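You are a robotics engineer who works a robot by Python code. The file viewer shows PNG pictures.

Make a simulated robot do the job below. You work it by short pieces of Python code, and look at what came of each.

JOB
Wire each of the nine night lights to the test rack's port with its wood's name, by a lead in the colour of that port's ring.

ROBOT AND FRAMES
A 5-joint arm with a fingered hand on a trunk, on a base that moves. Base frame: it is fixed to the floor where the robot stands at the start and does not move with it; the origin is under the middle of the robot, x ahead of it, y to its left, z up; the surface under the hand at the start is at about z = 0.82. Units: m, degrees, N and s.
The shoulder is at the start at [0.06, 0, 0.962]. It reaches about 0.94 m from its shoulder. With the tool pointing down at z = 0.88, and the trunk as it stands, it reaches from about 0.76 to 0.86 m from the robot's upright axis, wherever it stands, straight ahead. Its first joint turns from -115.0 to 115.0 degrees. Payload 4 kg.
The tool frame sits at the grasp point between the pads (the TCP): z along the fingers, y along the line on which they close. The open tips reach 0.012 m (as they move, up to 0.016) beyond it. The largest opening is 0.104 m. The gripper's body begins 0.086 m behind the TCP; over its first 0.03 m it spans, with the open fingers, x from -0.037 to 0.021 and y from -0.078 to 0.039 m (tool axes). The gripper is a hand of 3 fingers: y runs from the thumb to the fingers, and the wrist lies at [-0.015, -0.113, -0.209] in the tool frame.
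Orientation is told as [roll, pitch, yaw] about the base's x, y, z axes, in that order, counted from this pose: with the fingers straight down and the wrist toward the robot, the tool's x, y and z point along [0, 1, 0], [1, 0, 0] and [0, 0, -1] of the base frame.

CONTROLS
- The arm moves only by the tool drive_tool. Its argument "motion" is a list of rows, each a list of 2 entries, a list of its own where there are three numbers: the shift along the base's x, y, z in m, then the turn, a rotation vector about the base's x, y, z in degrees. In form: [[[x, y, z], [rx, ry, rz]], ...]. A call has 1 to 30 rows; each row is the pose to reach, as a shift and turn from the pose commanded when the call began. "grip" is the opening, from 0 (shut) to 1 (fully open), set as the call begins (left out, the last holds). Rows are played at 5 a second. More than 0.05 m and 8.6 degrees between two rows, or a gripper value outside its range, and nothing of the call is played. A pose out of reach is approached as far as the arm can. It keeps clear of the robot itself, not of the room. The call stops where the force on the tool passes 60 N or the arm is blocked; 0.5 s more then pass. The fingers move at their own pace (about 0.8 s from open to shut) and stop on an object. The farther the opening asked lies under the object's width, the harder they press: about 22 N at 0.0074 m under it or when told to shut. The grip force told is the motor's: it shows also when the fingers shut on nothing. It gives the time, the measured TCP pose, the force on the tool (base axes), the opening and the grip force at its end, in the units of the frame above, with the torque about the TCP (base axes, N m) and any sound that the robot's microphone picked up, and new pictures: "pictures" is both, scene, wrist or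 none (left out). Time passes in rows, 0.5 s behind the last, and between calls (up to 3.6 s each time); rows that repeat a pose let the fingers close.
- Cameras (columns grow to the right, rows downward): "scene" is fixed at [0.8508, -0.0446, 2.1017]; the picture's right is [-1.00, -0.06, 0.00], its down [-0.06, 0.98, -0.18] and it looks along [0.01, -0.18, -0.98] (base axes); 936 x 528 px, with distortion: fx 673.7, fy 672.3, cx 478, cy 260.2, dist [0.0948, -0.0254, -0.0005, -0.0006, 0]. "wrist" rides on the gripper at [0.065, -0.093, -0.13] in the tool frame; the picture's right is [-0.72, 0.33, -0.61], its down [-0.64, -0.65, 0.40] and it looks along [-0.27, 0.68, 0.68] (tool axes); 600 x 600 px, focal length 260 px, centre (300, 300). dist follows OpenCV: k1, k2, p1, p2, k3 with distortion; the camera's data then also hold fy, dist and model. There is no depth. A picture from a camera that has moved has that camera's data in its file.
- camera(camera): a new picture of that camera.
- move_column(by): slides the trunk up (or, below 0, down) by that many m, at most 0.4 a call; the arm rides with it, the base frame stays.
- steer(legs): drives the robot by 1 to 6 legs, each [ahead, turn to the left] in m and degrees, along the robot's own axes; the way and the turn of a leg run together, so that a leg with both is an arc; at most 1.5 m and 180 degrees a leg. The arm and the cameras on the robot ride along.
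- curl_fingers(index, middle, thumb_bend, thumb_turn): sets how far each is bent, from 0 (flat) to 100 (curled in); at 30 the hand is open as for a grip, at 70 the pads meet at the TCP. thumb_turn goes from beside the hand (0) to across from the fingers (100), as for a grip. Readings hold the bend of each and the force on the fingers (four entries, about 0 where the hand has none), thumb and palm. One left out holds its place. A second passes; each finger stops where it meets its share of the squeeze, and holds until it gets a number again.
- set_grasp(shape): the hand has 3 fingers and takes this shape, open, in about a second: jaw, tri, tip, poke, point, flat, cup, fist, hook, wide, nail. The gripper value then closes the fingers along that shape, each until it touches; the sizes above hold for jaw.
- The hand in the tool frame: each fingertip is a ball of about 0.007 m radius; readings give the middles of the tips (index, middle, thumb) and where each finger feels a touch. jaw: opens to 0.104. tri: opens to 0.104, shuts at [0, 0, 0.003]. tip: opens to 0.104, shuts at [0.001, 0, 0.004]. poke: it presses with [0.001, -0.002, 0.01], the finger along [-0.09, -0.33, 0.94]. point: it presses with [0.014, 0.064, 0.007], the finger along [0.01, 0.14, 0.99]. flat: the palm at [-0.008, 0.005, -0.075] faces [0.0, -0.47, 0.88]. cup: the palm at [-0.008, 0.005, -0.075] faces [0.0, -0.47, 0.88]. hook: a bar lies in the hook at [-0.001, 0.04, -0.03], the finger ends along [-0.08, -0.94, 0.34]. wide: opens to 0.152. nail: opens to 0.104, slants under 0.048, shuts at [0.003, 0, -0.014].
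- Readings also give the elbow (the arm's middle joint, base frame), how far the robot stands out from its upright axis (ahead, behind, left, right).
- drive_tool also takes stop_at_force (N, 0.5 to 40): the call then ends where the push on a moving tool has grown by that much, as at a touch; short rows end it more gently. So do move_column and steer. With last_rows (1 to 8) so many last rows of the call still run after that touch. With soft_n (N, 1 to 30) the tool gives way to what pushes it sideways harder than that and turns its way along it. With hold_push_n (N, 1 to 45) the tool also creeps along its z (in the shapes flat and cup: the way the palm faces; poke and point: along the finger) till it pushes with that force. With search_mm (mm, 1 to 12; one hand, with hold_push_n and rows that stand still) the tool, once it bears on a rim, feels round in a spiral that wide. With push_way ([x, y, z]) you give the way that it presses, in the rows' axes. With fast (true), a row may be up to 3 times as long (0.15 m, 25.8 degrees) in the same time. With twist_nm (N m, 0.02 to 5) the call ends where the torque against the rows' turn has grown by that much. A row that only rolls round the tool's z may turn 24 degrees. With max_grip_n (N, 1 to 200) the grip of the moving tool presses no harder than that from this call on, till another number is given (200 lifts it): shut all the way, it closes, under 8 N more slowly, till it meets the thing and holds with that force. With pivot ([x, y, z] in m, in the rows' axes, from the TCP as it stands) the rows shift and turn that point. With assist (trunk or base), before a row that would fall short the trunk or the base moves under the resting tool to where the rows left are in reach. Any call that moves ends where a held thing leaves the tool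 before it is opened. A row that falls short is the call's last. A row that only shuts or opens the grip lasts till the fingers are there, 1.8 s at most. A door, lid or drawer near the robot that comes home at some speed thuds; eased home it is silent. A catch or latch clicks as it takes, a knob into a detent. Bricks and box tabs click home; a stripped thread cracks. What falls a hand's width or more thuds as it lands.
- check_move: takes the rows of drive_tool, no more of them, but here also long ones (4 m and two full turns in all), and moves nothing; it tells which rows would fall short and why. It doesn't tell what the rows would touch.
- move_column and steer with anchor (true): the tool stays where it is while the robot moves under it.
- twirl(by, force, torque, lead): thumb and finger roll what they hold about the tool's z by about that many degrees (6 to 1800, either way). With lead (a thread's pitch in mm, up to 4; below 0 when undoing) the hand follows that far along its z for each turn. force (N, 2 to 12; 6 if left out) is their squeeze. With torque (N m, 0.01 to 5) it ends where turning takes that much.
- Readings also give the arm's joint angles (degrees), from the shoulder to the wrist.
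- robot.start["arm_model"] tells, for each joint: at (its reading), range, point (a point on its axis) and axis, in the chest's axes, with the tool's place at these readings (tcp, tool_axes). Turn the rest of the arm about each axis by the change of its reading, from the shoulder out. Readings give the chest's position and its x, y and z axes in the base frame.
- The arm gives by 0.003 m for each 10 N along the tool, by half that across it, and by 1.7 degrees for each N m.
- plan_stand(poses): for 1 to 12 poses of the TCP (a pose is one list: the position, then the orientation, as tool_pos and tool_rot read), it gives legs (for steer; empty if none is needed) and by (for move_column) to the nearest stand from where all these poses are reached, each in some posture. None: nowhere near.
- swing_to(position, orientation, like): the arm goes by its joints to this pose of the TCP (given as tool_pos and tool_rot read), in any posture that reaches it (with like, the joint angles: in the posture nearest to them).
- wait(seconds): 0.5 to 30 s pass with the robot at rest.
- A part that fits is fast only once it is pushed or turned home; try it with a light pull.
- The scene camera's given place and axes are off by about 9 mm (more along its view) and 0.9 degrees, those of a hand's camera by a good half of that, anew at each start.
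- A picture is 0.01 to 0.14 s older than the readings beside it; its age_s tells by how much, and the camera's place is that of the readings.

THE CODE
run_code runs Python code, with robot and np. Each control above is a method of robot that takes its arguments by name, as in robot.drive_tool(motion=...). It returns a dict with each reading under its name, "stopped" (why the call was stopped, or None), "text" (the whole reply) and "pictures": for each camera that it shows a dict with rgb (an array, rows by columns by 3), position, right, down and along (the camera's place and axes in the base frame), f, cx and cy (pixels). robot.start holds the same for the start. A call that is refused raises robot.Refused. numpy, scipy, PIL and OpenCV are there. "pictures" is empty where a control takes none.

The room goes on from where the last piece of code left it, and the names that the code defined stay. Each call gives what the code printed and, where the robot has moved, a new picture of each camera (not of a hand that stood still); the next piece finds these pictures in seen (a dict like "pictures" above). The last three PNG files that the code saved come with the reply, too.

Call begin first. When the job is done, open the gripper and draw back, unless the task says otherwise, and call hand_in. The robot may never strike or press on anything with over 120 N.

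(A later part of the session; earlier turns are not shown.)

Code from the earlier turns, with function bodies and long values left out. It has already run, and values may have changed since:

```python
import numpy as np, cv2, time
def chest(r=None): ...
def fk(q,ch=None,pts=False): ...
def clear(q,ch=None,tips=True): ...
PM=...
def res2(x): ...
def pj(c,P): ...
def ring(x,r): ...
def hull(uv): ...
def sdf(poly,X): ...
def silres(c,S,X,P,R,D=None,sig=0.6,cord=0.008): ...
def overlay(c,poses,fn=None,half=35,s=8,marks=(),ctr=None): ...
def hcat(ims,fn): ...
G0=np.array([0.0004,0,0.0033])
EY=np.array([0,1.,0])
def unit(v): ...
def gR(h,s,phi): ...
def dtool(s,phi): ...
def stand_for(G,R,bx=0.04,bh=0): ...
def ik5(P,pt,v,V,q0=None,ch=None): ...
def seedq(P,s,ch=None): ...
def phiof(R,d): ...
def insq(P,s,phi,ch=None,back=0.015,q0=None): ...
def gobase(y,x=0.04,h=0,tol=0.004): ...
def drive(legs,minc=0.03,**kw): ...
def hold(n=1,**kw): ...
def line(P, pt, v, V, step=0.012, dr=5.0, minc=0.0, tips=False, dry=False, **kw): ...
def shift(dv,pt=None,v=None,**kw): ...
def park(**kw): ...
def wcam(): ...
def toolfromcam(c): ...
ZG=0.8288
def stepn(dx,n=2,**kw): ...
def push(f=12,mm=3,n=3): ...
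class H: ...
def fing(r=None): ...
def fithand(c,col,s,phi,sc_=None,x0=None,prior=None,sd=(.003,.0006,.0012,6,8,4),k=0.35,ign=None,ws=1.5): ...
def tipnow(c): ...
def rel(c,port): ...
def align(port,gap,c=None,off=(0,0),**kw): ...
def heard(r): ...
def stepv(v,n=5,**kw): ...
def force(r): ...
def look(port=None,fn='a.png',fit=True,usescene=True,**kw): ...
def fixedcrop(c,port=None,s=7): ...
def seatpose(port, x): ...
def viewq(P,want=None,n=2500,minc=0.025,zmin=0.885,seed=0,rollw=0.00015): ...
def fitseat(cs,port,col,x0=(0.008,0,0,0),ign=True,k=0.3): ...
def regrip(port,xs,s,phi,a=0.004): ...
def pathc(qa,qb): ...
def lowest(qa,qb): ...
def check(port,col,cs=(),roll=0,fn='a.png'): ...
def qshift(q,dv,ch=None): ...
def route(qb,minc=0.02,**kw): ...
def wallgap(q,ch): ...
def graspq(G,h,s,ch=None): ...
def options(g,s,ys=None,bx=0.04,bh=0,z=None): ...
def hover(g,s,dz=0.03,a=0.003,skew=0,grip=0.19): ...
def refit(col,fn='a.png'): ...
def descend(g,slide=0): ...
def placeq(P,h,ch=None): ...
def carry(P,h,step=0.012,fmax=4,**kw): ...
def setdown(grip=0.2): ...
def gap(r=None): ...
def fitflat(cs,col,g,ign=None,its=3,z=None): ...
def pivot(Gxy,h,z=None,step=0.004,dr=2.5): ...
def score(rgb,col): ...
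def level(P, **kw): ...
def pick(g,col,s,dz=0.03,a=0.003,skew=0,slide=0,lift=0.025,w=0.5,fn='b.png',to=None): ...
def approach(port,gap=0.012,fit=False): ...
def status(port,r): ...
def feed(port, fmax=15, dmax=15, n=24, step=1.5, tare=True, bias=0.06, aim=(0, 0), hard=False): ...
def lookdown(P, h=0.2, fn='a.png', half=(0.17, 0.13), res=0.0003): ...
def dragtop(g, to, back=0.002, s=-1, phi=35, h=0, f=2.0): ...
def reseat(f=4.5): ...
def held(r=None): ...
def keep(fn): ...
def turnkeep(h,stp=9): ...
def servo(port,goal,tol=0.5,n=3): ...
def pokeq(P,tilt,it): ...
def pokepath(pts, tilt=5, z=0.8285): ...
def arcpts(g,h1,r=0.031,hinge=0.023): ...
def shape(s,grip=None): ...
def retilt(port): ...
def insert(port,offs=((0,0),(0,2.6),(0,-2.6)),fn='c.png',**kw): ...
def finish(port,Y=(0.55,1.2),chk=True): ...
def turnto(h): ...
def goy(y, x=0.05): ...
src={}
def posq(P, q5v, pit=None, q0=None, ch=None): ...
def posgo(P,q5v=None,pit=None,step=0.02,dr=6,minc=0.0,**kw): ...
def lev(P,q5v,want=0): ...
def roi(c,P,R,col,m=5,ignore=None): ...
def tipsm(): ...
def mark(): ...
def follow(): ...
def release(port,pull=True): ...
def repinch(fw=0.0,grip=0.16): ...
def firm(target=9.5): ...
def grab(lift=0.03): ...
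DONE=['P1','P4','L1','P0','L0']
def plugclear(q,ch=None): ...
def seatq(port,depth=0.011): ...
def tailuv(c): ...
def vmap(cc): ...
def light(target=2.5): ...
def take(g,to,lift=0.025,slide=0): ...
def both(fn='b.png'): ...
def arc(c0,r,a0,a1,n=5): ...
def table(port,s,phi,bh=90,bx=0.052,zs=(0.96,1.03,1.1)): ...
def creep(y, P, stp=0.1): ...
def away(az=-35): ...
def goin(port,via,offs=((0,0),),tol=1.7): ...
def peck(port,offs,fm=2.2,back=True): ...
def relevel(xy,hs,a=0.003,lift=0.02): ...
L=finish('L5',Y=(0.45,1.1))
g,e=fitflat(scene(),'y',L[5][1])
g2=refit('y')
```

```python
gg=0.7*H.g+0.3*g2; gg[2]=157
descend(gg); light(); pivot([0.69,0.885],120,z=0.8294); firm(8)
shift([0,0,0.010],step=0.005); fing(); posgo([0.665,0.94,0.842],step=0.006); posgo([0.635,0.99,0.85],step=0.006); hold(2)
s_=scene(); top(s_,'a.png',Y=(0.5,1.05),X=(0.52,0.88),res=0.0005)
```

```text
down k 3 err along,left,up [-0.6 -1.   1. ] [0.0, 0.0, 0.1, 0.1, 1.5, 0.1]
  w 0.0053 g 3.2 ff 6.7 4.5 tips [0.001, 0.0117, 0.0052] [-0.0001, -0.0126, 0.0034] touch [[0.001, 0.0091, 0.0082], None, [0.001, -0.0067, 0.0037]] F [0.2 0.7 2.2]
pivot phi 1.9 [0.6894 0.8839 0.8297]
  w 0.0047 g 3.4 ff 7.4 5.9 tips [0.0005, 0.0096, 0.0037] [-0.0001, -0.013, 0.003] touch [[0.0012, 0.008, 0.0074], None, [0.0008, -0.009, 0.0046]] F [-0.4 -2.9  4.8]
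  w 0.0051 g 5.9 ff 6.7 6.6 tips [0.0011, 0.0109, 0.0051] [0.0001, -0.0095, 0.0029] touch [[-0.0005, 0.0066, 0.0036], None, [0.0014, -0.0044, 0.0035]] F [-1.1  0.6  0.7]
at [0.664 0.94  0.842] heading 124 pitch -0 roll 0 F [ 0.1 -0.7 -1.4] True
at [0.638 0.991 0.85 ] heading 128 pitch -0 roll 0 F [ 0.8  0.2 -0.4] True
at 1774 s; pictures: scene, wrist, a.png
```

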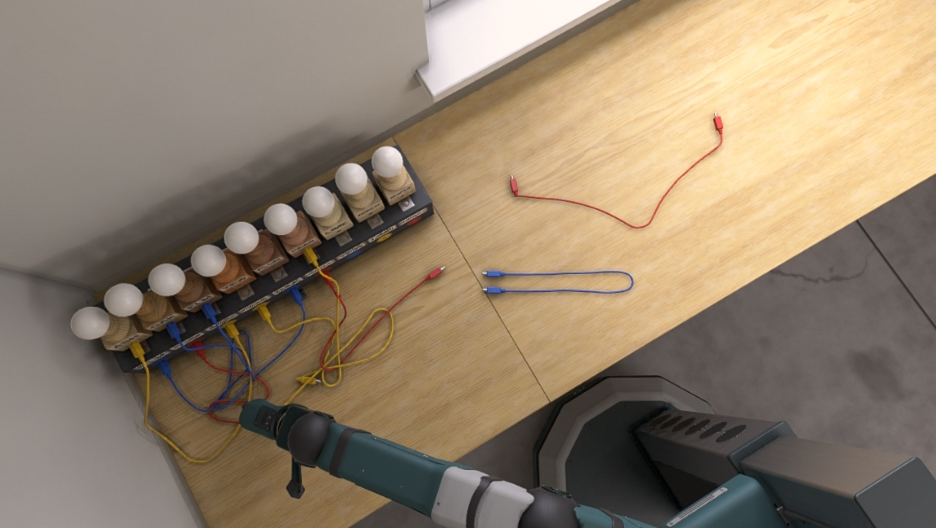

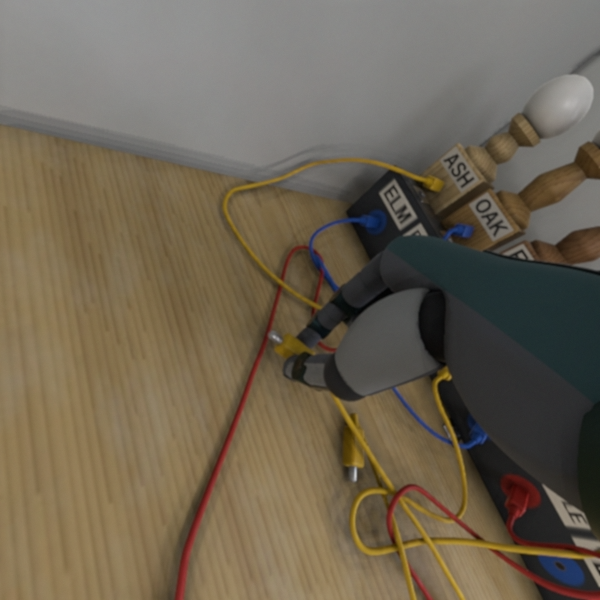

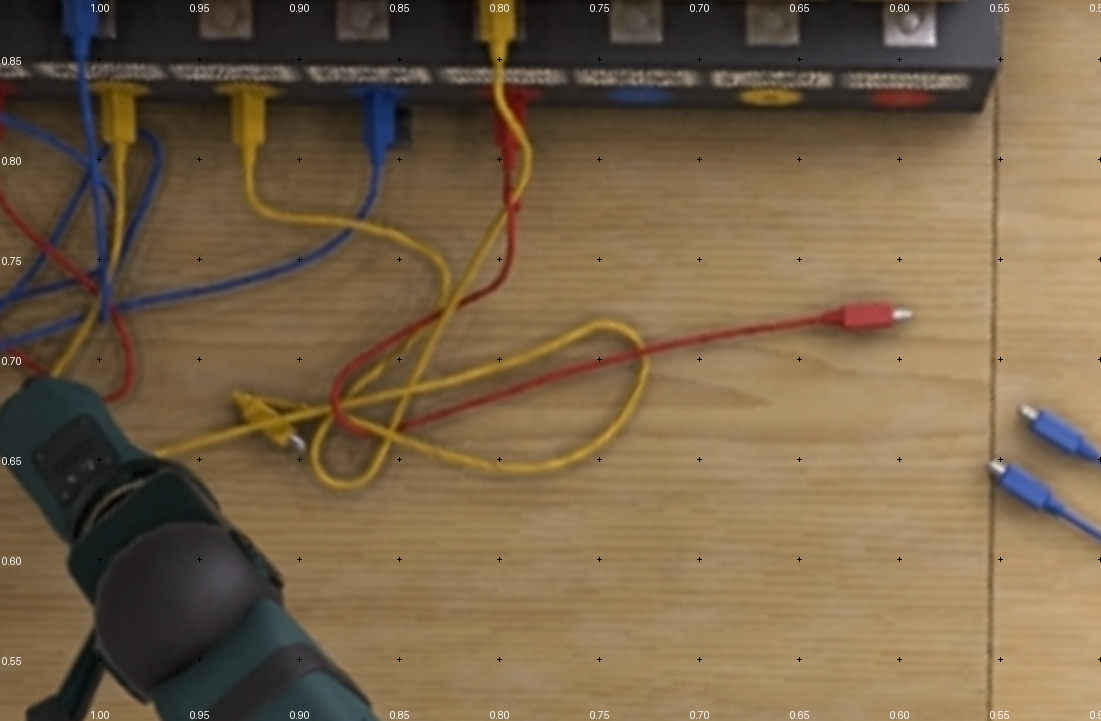

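```python
firm(8.5)
posgo([0.65,0.96,0.90],step=0.01); posgo([0.67,0.89,0.945],q5v=20,step=0.01); posgo([0.69,0.80,0.93],q5v=40,step=0.008); posgo([0.71,0.73,0.89],q5v=55,step=0.006,stop_at_force=2.5); hold(2)
s_=scene(); top(s_,'a.png',Y=(0.5,1.05),X=(0.52,0.88),res=0.0005)
```

```text
at [0.65  0.96  0.899] heading 126 pitch -0 roll -0 F [ 0.4 -0.   0.5] True
at [0.671 0.893 0.946] heading 107 pitch 10 roll 2 F [-0.7 -0.3  0.4] True
at [0.69  0.8   0.929] heading 82 pitch 21 roll 6 F [-0.1 -0.7  0.7] True
at [0.711 0.729 0.89 ] heading 61 pitch 28 roll 12 F [-0.4 -0.3 -0.3] True
at 1786 s; pictures: scene, wrist, a.png
```

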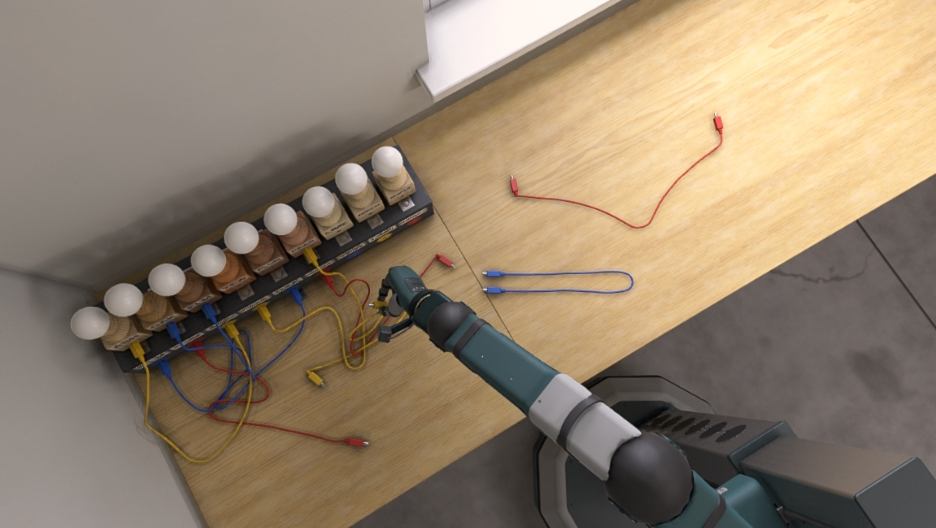

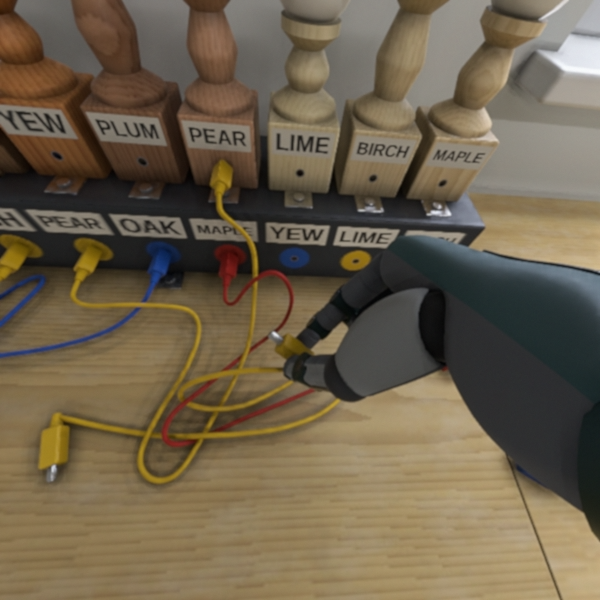

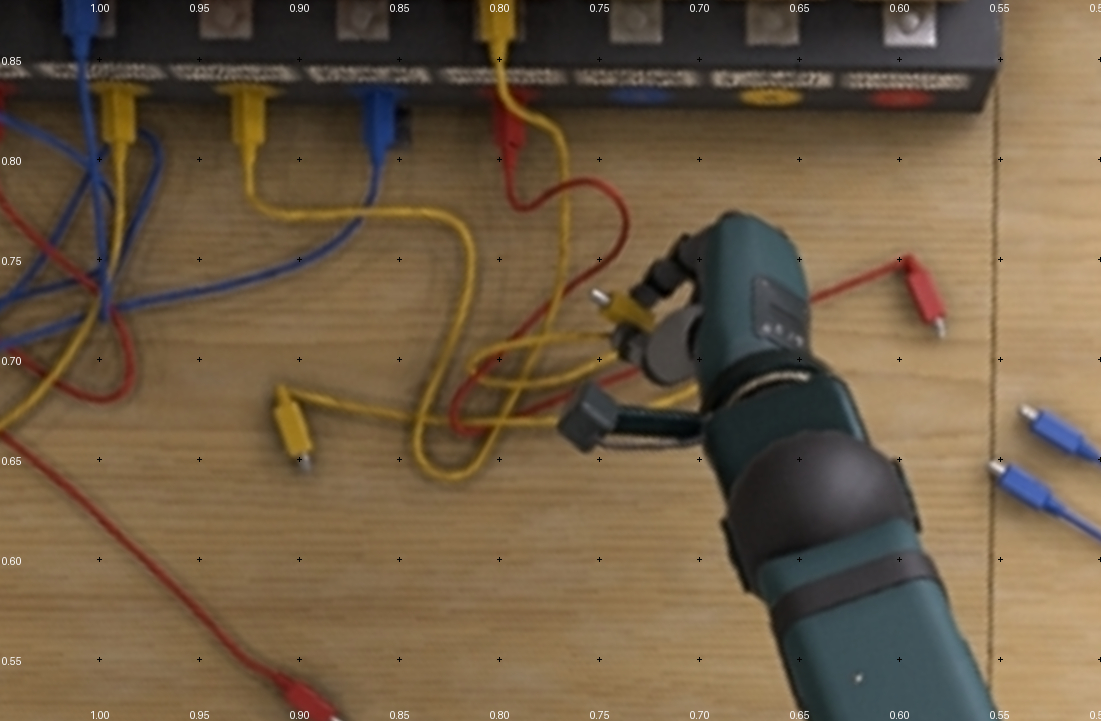

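```python
creep(0.80,[0.725,0.715,0.89],stp=0.07)
posgo([0.765,0.64,0.875],step=0.005,stop_at_force=2.5); hold(2); print(force(hold(6)))
s_=scene(); top(s_,'a.png',Y=(0.5,1.05),X=(0.52,0.88),res=0.0005)
for phi in(36,42):
    q,e=insq(PM['P7'],1,phi,back=0.014); print(phi,q.round(0),e<1e-4,clear(q,chest(),False),plugclear(q),round(np.degrees(np.arcsin(-fk(q)[1][2,1]))))
```

```text
at [0.723 0.683 0.891] heading 57 pitch 28 roll 12 F [-0.6 -1.1  0.1] True
at [0.725 0.682 0.89 ] heading 52 pitch 28 roll 12 F [ 1.1  0.9 -0.4] True
at [0.725 0.681 0.889] heading 46 pitch 27 roll 12 F [ 1.3  0.5 -0.3] True
at [0.725 0.682 0.89 ] heading 41 pitch 28 roll 12 F [ 0.3 -0.2 -0.8] True
at [0.726 0.681 0.889] heading 35 pitch 28 roll 12 F [-0.2  0.  -0.6] True
at [0.724 0.681 0.89 ] heading 29 pitch 28 roll 12 F [-0.4 -0.3  0.3] True
base [ 0.051  0.8   90.014] True
at [0.765 0.64  0.875] heading 22 pitch 27 roll 12 F [-0.4  0.7  0.1] True
[ 0.0535  0.2639 -0.31  ]
36 [107.  67.  54.  30.  95.] True (0.0136, 'rack', 10) (0.1055, 'P5', 14) 34
42 [107.  64.  61.  21.  99.] True (0.015, 'rack', 10) (0.1049, 'P5', 14) 35
at 1810 s; pictures: scene, wrist, a.png
```

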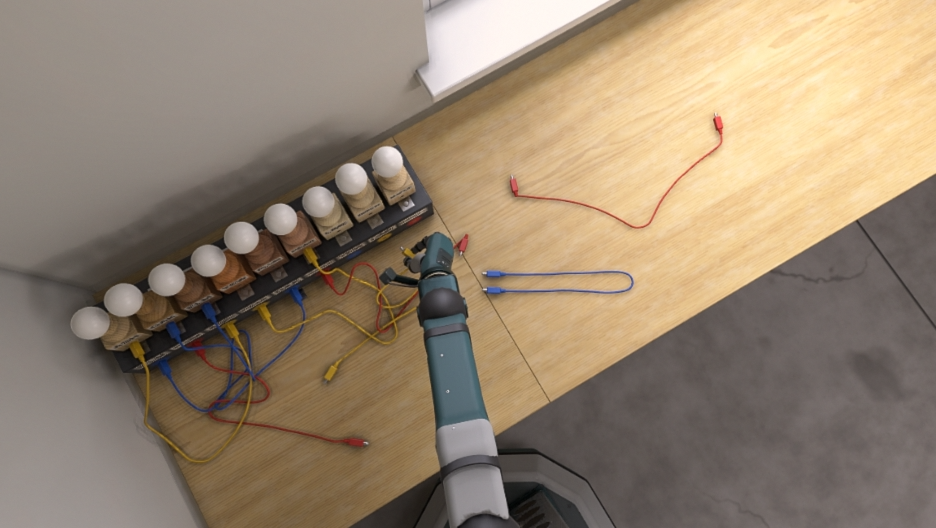

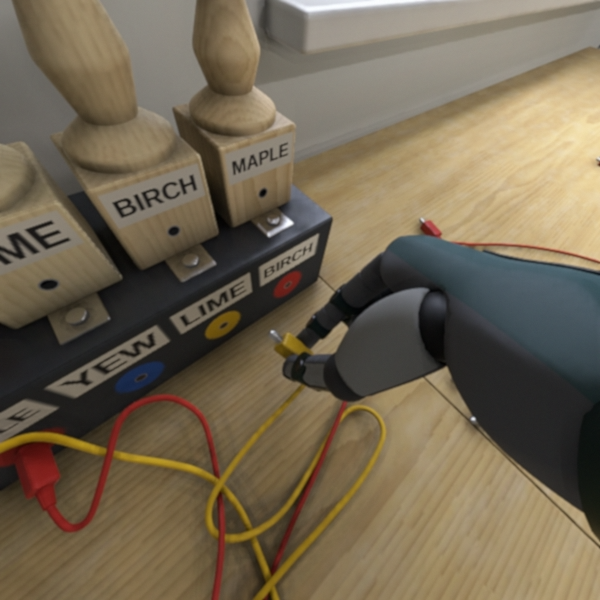

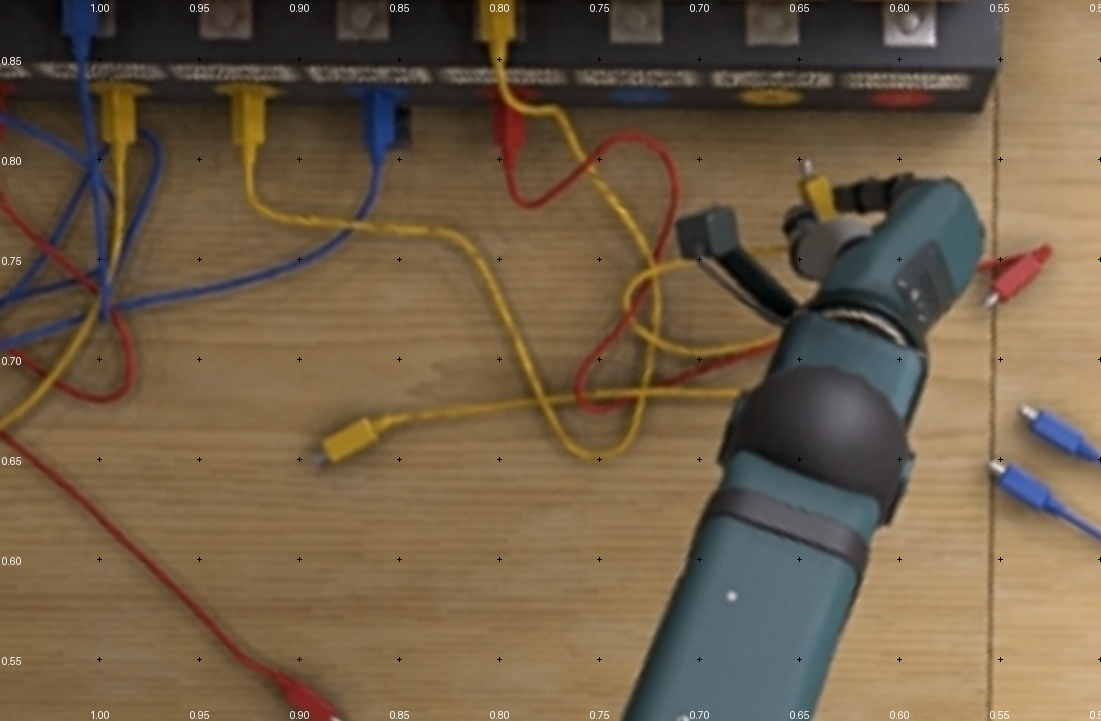

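```python
for h in(50,40,30,27): print(h,graspq(np.r_[0.768,0.657,ZG],h,1))
Y_=gR(48,1,0)[:,1]; line(np.array([0.768,0.657,0.848]),G0,EY,Y_,step=0.008); hold(3,grip=0,max_grip_n=6); fing()
relevel([0.768,0.657],[48,28])
```

```text
50 (array([108.1649,  61.2644,  69.2691,   9.0526,  27.7686]), np.float64(17.587140636372002))
40 (array([108.5496,  59.9835,  75.2711,  -0.1221,  40.8053]), np.float64(27.46050400551705))
30 (array([108.8118,  59.8678,  82.5256, -15.5031,  55.5617]), np.float64(41.27927808457263))
27 (array([108.8566,  60.5699,  84.726 , -22.306 ,  60.7169]), np.float64(47.028661685370174))
  w 0.0042 g 3.5 ff 4.7 4.9 tips [0.0011, 0.0091, 0.0049] [-0.0002, -0.012, 0.0036] touch [[0.0005, 0.0053, 0.0048], None, [0.0004, -0.0061, 0.0042]] F [ 0.  -0.2  0. ]
STOPPED stopped in row 5: the force on the tool changed by as much as was asked; the commanded pose now lies on the row's line, as far along as the tool got
pivot phi 19.6 [0.7677 0.6572 0.8304]
  w 0.006 g 2.4 ff 5.3 5.4 tips [0.0009, 0.0103, 0.0053] [-0.0003, -0.0118, 0.0029] touch [[-0.0001, 0.0064, 0.004], None, [0.0, -0.006, 0.0032]] F [ 0.6 -0.9  3.3]
pivot phi 44.6 [0.768  0.6574 0.8308]
  w 0.0062 g 3.6 ff 5.2 6.0 tips [0.0004, 0.0107, 0.0057] [0.0004, -0.0114, 0.0017] touch [[0.0017, 0.0071, 0.0036], None, [-0.0005, -0.0053, 0.003]] F [-1.1 -1.2  6.3]
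  w 0.0019 g 5.5 ff 7.0 7.0 tips [0.0015, 0.0099, 0.0049] [-0.0003, -0.0113, 0.003] touch [[0.0014, 0.0059, 0.0048], None, [0.0003, -0.0054, 0.0044]] F [ 0.6 -0.4 -0.3]
nominal a,l,u [ 3.   0.  -3.7] r,p,y [0. 0. 0.] | fit a,l,u [ 4.3  0.3 -1.7] r,p,y [ -5.7 -11.2  -0.4] 0.195
at 1822 s; pictures: scene, wrist, b.png
```

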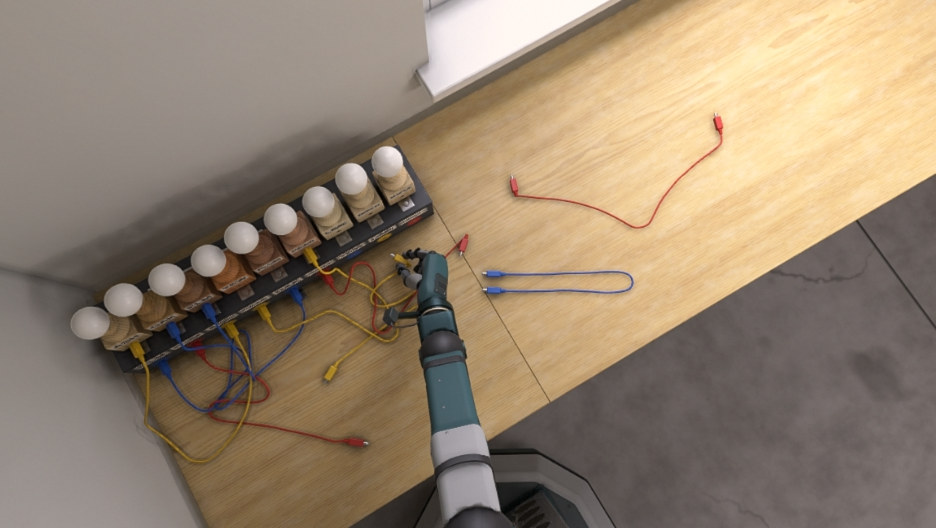

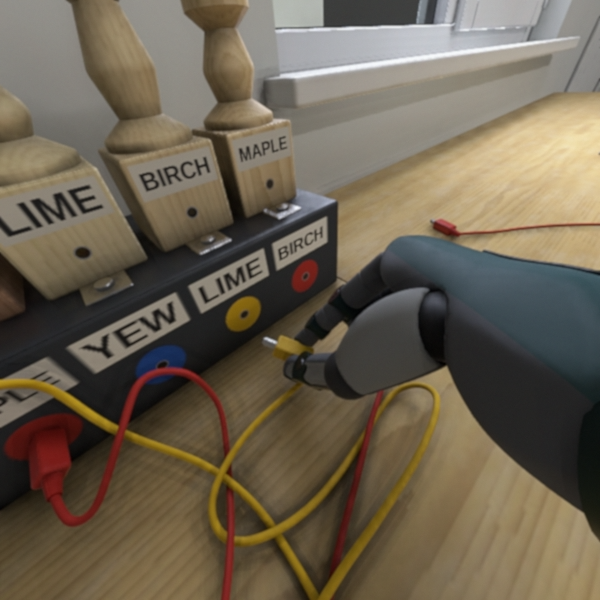

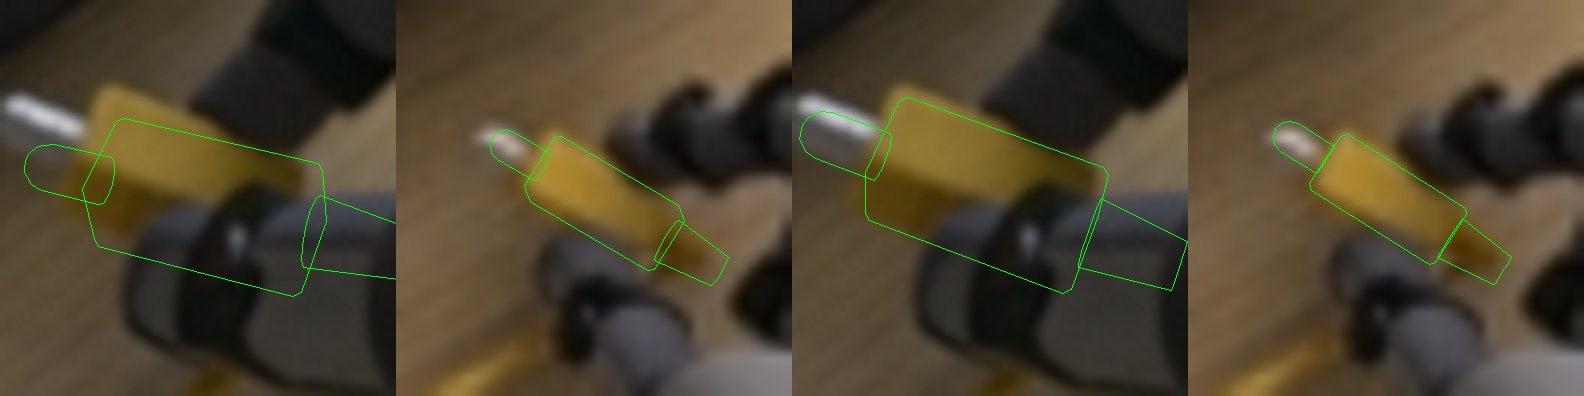

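```python
firm(9.5); fing(); H.x=np.array([0.0045,0.0003,-0.0008,-5,-14.5,-0.4]); H.x0=H.x.copy(); t00=tailuv(wcam())
look(None,fit=False,fn='b.png')
carry([0.78,0.66,0.858],8,step=0.006); approach('P7',0.012); hold(2); print(tailuv(wcam())-t00)
c,_=look('P7',fit=False); q=seatq('P7')
```

```text
w 0.0007 g 7.2 ff 8.7 8.8 tips [0.0015, 0.0099, 0.0049] [-0.0003, -0.0113, 0.003] touch [[0.0013, 0.0064, 0.0048], None, [0.0007, -0.0065, 0.0043]] F [ 0.2 -0.1  0.1]
carried F [-0.4 -0.7  0.1] w 0.0024 
at port q [107.6  64.2  56.5  34.1  90.3] roll 33
  w 0.0024 g 7.4 ff 8.7 8.6 tips [0.0015, 0.0099, 0.0049] [-0.0012, -0.0107, 0.0023] touch [[-0.0003, 0.0056, 0.0049], None, [-0.0005, -0.0062, 0.0036]] F [-0.5  0.9  0.6]
[ 0.4667 -1.6291]
tip [-10.1  -0.   -0.3] yaw,pitch [0.2 0.2] ['L6', 'L7', 'L8']
seat q [107.  69.  46.  39.  91.] True (0.0136, 'rack', 10) (0.1072, 'L5', 8)
at 1826 s; pictures: scene, wrist, b.png, a.png
```

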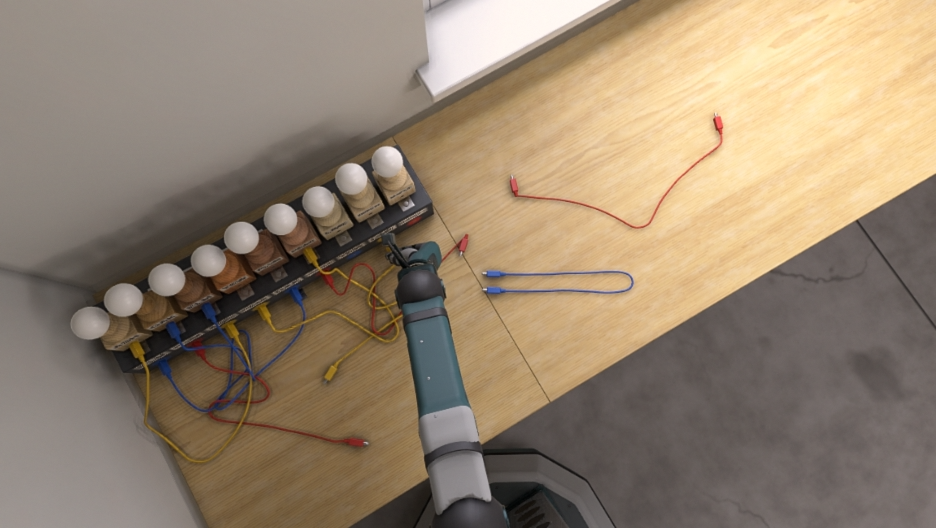

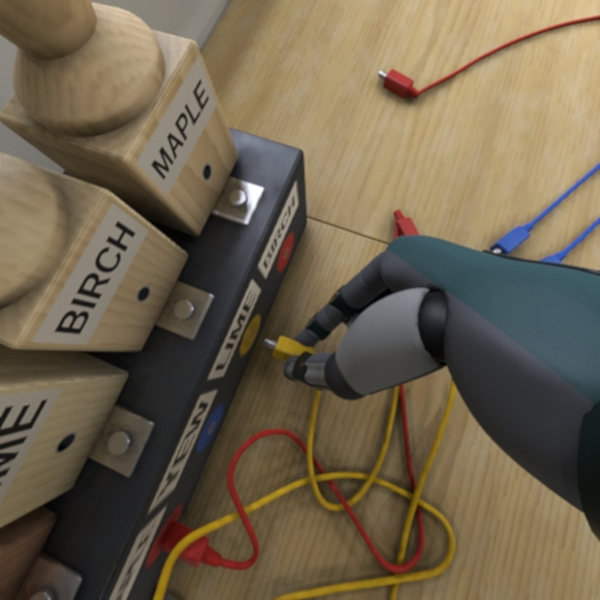

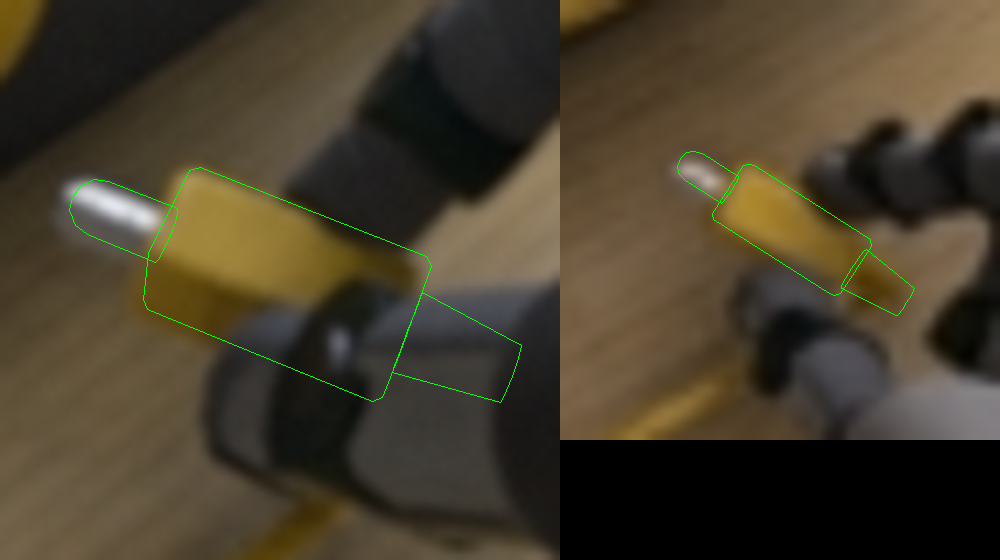

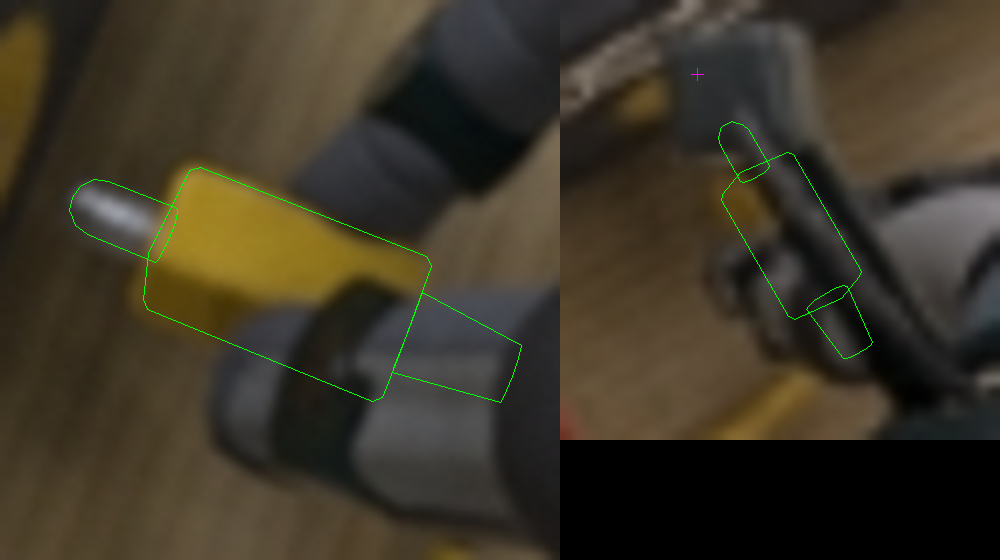

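```python
H.x=np.array([0.005,0.0005,-0.0007,-5,-15.5,0.8])
ok=insert('P7',offs=((0,0),))
```

```text
[-0.9 -0.4] 0.7(-0.7,-0.6) F-0.5(0.1,-0.1) t0.0,-0.1 | 1.2(0.1,0.2) F-0.8(0.2,-0.5) t0.1,-0.1 | 1.8(0.0,0.4) F-1.5(-0.2,-0.3) t0.4,0.2 | 3.1(-2.4,-0.1) F-1.9(-1.7,-1.1) t1.2,-0.7 | 2.8(-0.5,-0.0) F-2.0(-2.4,-0.7) t1.4,-1.1 | 3.4(0.4,0.4) F-4.3(-1.3,0.1) t-0.3,-2.4
4.9(1.4,0.8) F-4.1(1.5,2.2) | 6.0(0.3,0.7) F-5.7(1.9,2.9) | 6.8(0.1,0.1) F-7.2(1.3,2.9) | 7.6(-0.0,-0.5) F-8.7(1.0,3.1) | 8.6(-0.5,0.5) F-9.9(1.2,2.2) | 11.0(-0.2,0.4) F-8.4(1.4,2.8) {'heard': 'snap'} | 12.4(0.2,0.1) F-11.0(1.8,3.8)
  w 0.001 g 22.1 ff 21.1 25.1 tips [0.0011, 0.0091, 0.0062] [-0.0012, -0.009, 0.003] touch [[0.0003, 0.0072, 0.0046], None, [0.0002, -0.004, 0.0028]] F [-10.7   2.    3.7]
SNAP
at 1848 s; pictures: scene, wrist, c.png
```

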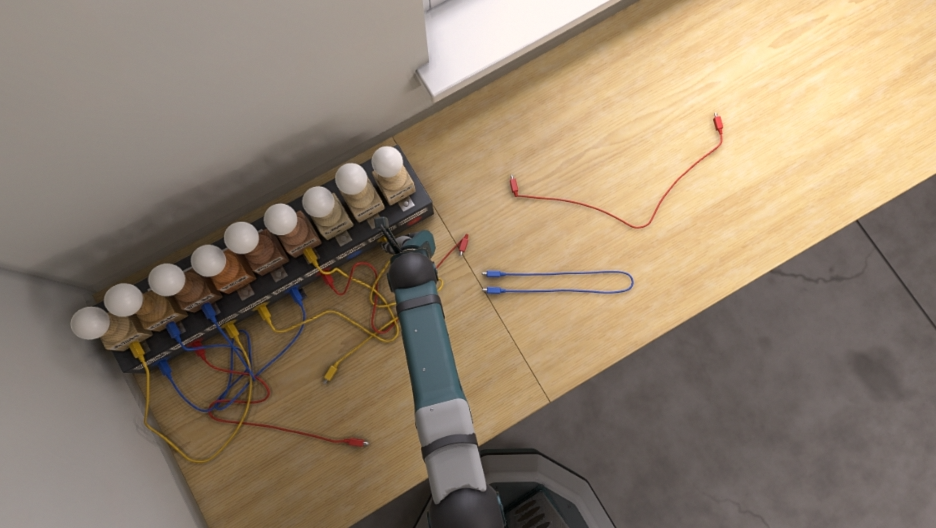

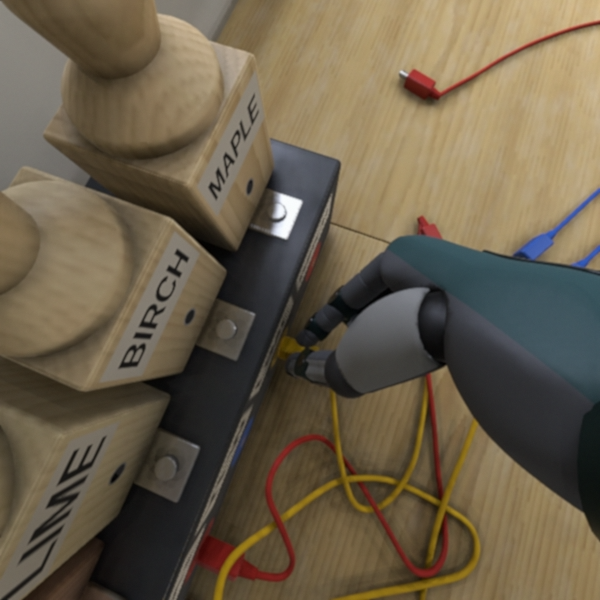

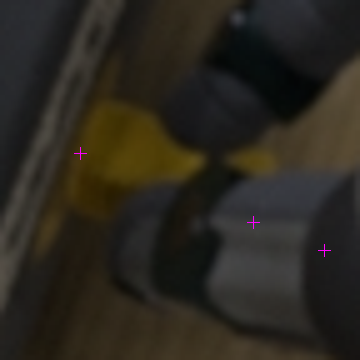

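```python
L=finish('P7',Y=(0.3,1.1)); DONE.append('P7')
table('L6',1,45); table('L6',1,52); table('P6',1,40);table('P8',1,40)
```

```text
12.4(0.2,0.0) F-11.4(2.2,4.3)
light pull [1.5 1.9 2.8] {}
P7 depth 8.1 roll 119 pitch 16.4 yaw -7.2 0.136
0 r 0.5284 0.8957 -129 0.94 | 1 r 0.8155 0.7964 4 0.75 | 2 r 0.7919 0.3970 -18 0.72 | 3 r 0.7423 0.5427 128 0.71 | 4 r 0.8093 1.0561 8 0.69 | 5 y 0.6604 0.8745 116 0.87 | 6 y 0.8191 0.9902 -0 0.77 | 7 y 0.8186 0.9256 -1 0.76 | 8 y 0.8194 0.6634 -12 0.7 | 9 b 0.6364 0.5381 57 0.91 | 10 b 0.6635 0.5219 58 0.89 | 11 b 0.7957 1.0038 -174 0.62 | 
L6 1 45 0.96 0.00:r42 q3=54 c4 | -0.10:r37 q3=47 c6 | -0.15:r35 q3=40 c7 | -0.20:r32 q3=29 c8
L6 1 45 1.03 0.00:r42 q3=59 c4 | -0.10:r37 q3=53 c6 | -0.15:r35 q3=47 c7 | -0.20:r32 q3=39 c8
L6 1 45 1.1 0.00:r42 q3=61 c4 | -0.10:r37 q3=54 c6 | -0.15:r35 q3=49 c7 | -0.20:r32 q3=41 c8
L6 1 52 0.96 0.00:r46 q3=62 c2 | -0.10:r40 q3=56 c4 | -0.15:r37 q3=51 c5 | -0.20:r33 q3=45 c7
L6 1 52 1.03 0.00:r46 q3=66 c2 | -0.10:r40 q3=60 c4 | -0.15:r37 q3=56 c5 | -0.20:r33 q3=50 c7
L6 1 52 1.1 0.00:r46 q3=67 c2 | -0.10:r40 q3=61 c4 | -0.15:r37 q3=57 c5 | -0.20:r33 q3=51 c7
P6 1 40 0.96 0.00:r40 q3=66 c13 | -0.10:r36 q3=60 c13 | -0.15:r33 q3=55 c13 | -0.20:r31 q3=48 c13
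P6 1 40 1.03 0.00:r40 q3=68 c13 | -0.10:r36 q3=62 c13 | -0.15:r33 q3=57 c13 | -0.20:r31 q3=51 c13
P6 1 40 1.1 0.00:r40 q3=67 c13 | -0.10:r36 q3=61 c13 | -0.15:r33 q3=56 c13 | -0.20:r31 q3=50 c13
P8 1 40 0.96 0.00:r40 q3=67 c15 | -0.10:r36 q3=61 c15 | -0.15:r33 q3=56 c15 | -0.20:r31 q3=49 c15
P8 1 40 1.03 0.00:r40 q3=68 c15 | -0.10:r36 q3=63 c15 | -0.15:r33 q3=58 c15 | -0.20:r31 q3=52 c15
P8 1 40 1.1 0.00:r40 q3=68 c15 | -0.10:r36 q3=62 c15 | -0.15:r33 q3=57 c15 | -0.20:r31 q3=50 c15
at 1860 s; pictures: scene, wrist, a.png, b.png
```

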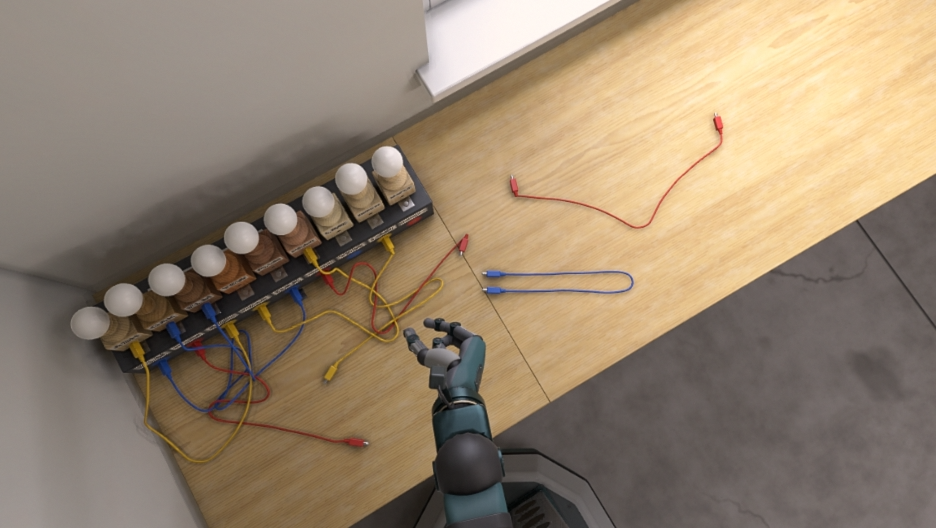

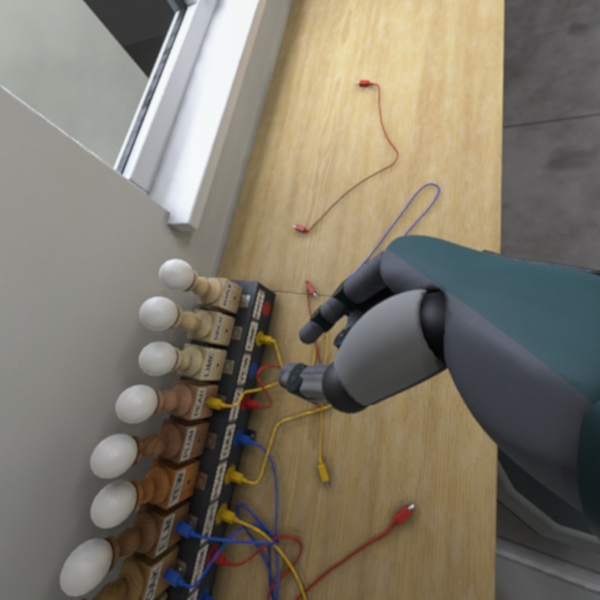

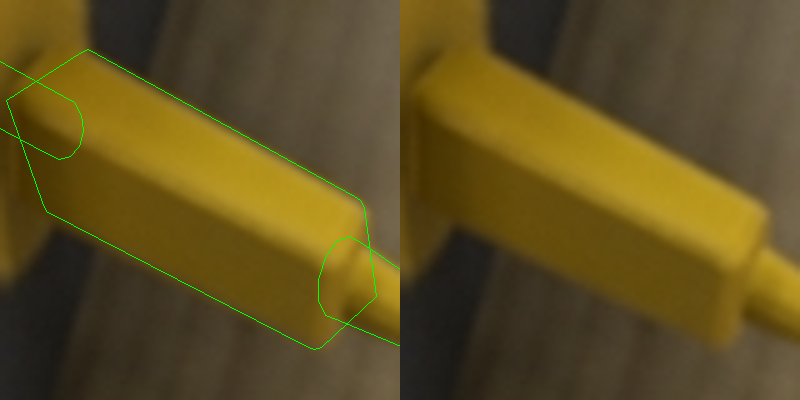

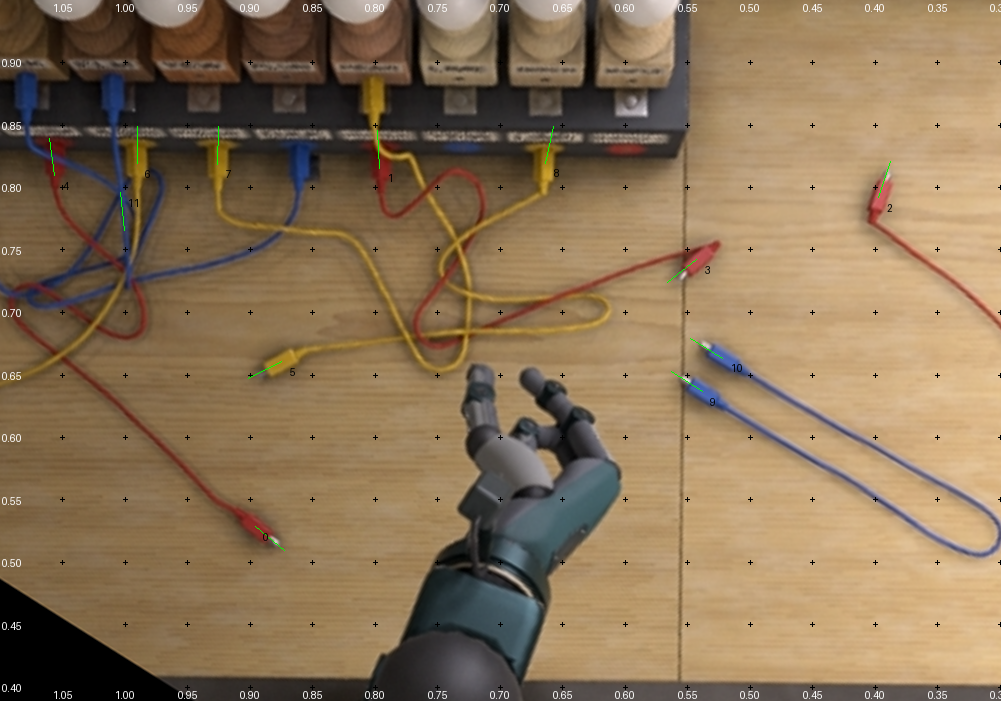

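```python
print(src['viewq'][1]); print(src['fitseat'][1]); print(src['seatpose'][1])
s_=scene(); overlay(s_,[seatpose('P7',np.array([0.0095,30,0,0]))],'b.png',half=25,s=12)
c=lookdown([0.79,0.69],h=0.16,fn='c.png',half=(0.05,0.07),res=0.00015); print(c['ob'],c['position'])
overlay(c,[seatpose('P7',np.array([0.0095,30,0,0]))],'a.png',half=50,s=7)
```

```text
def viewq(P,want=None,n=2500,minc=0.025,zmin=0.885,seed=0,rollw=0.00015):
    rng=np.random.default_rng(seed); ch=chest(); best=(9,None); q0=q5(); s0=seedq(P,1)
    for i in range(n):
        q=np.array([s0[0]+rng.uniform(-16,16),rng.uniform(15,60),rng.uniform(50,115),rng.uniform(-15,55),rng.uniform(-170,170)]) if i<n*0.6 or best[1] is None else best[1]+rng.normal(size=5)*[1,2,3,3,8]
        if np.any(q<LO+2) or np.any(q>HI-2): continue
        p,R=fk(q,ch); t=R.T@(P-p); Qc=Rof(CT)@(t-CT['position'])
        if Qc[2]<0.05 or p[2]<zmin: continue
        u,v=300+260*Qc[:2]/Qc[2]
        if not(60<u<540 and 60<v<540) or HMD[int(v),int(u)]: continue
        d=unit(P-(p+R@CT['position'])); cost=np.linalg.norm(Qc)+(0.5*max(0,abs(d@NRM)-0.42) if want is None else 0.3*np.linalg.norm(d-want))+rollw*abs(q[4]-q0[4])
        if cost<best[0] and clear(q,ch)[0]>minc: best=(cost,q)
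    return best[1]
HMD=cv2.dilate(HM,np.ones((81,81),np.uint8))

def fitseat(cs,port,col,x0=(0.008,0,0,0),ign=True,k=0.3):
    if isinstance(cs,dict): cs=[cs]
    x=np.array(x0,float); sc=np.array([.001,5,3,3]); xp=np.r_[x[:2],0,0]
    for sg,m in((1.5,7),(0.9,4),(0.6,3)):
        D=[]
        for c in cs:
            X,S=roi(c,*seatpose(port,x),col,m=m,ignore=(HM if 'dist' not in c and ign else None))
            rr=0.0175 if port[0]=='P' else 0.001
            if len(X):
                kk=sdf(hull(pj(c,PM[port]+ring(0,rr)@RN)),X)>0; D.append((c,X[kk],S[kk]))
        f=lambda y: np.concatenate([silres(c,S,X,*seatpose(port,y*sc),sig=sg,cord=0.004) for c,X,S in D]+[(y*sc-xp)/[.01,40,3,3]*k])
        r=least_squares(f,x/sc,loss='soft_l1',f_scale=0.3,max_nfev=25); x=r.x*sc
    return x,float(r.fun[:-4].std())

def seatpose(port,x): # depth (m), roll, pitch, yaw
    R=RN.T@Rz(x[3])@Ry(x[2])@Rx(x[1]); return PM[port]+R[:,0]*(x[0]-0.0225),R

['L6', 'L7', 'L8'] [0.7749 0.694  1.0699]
at 1863 s; pictures: scene, wrist, b.png, c.png, a.png
```

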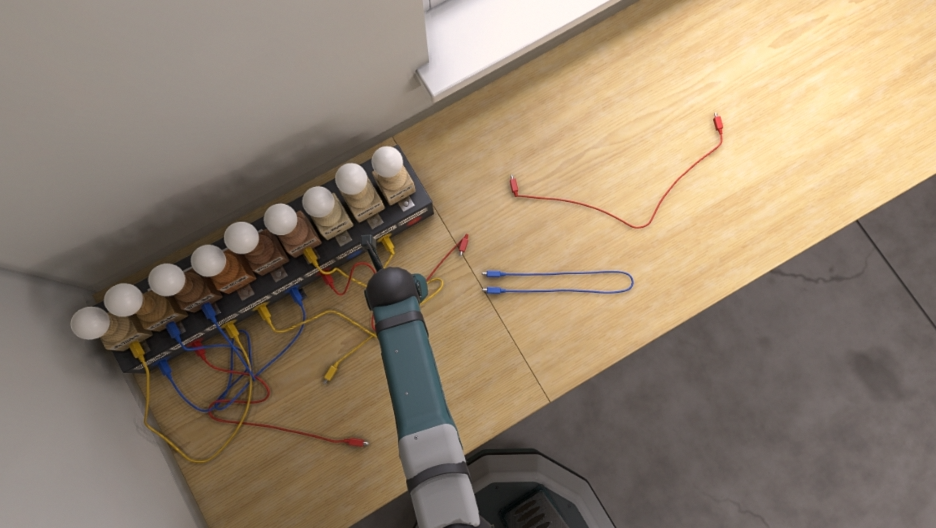

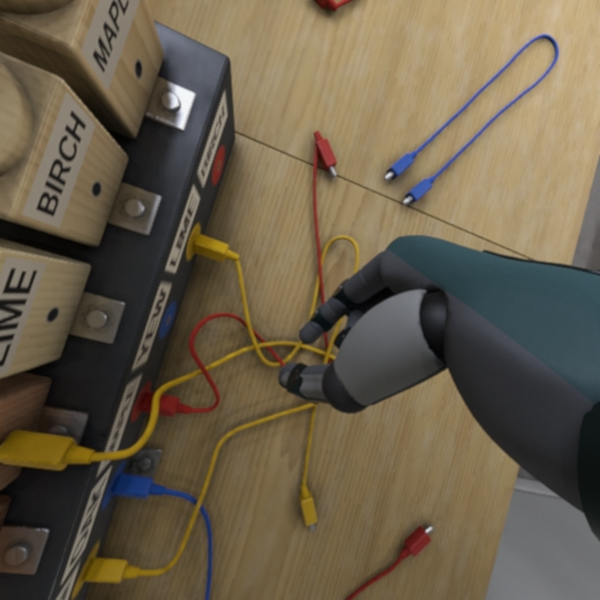

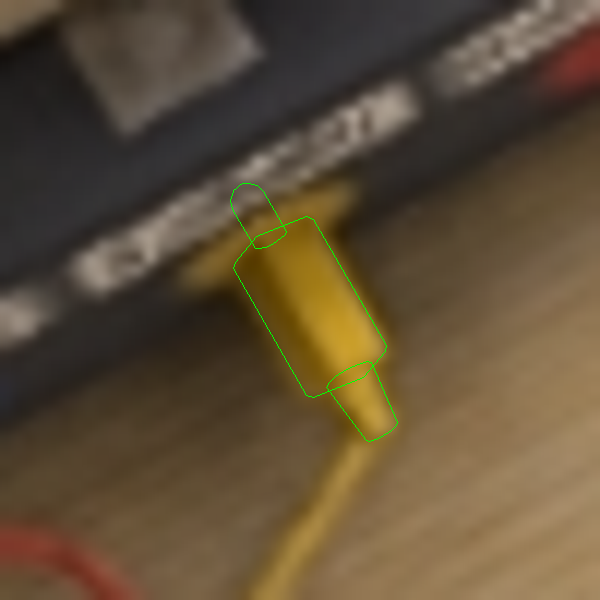

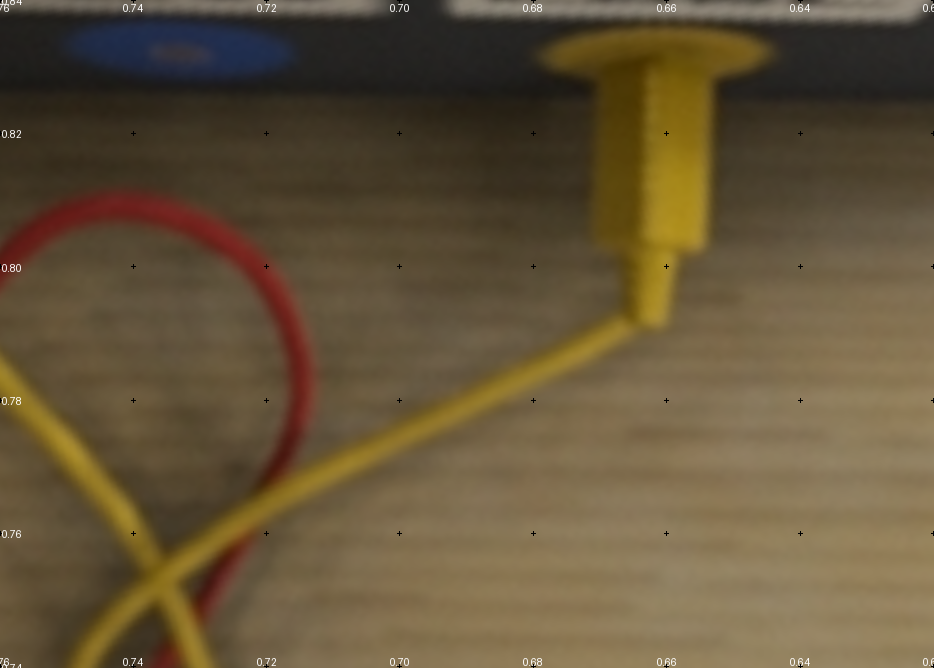

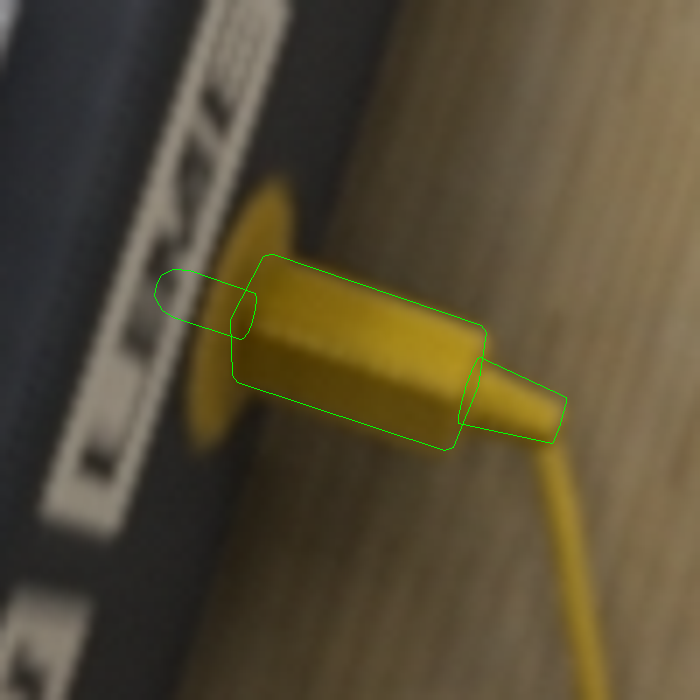

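```python
g,e=fitflat(scene(),'r',L[0][1]); print(g,e); away(-15)
for y in(0.80,0.76,0.72):
    for sk in(0,8,14): print(sk,end=' '); options(g+[0,0,sk],-1,ys=[y],bx=0.051,bh=90,z=1.0975)
```

```text
[   0.5286    0.8957 -128.3772] 0.12186287919172235
0 0.8 (array([ 90.,  38., 138., -45.,  50.]), np.float64(-36.1), (0.0139, 'bench', 10))
8 0.8 (array([ 90.,  35., 135., -34.,  39.]), np.float64(-26.2), (0.0151, 'bench', 10))
14 0.8 (array([ 90.,  34., 133., -28.,  32.]), np.float64(-20.3), (0.0156, 'bench', 10))
0 0.76 (array([ 86.,  42., 138., -55.,  58.]), np.float64(-44.0), (0.0125, 'bench', 12))
8 0.76 (array([ 85.,  37., 136., -39.,  46.]), np.float64(-31.8), (0.0145, 'bench', 10))
14 0.76 (array([ 85.,  35., 134., -32.,  38.]), np.float64(-24.9), (0.0153, 'bench', 10))
0 0.72 (array([ 81.,  48., 138., -68.,  67.]), np.float64(-54.7), (0.0061, 'bench', 12))
8 0.72 (array([ 81.,  39., 136., -46.,  53.]), np.float64(-38.3), (0.0136, 'bench', 10))
14 0.72 (array([ 81.,  37., 134., -37.,  44.]), np.float64(-30.1), (0.0147, 'bench', 10))
at 1865 s; pictures: scene, wrist
```

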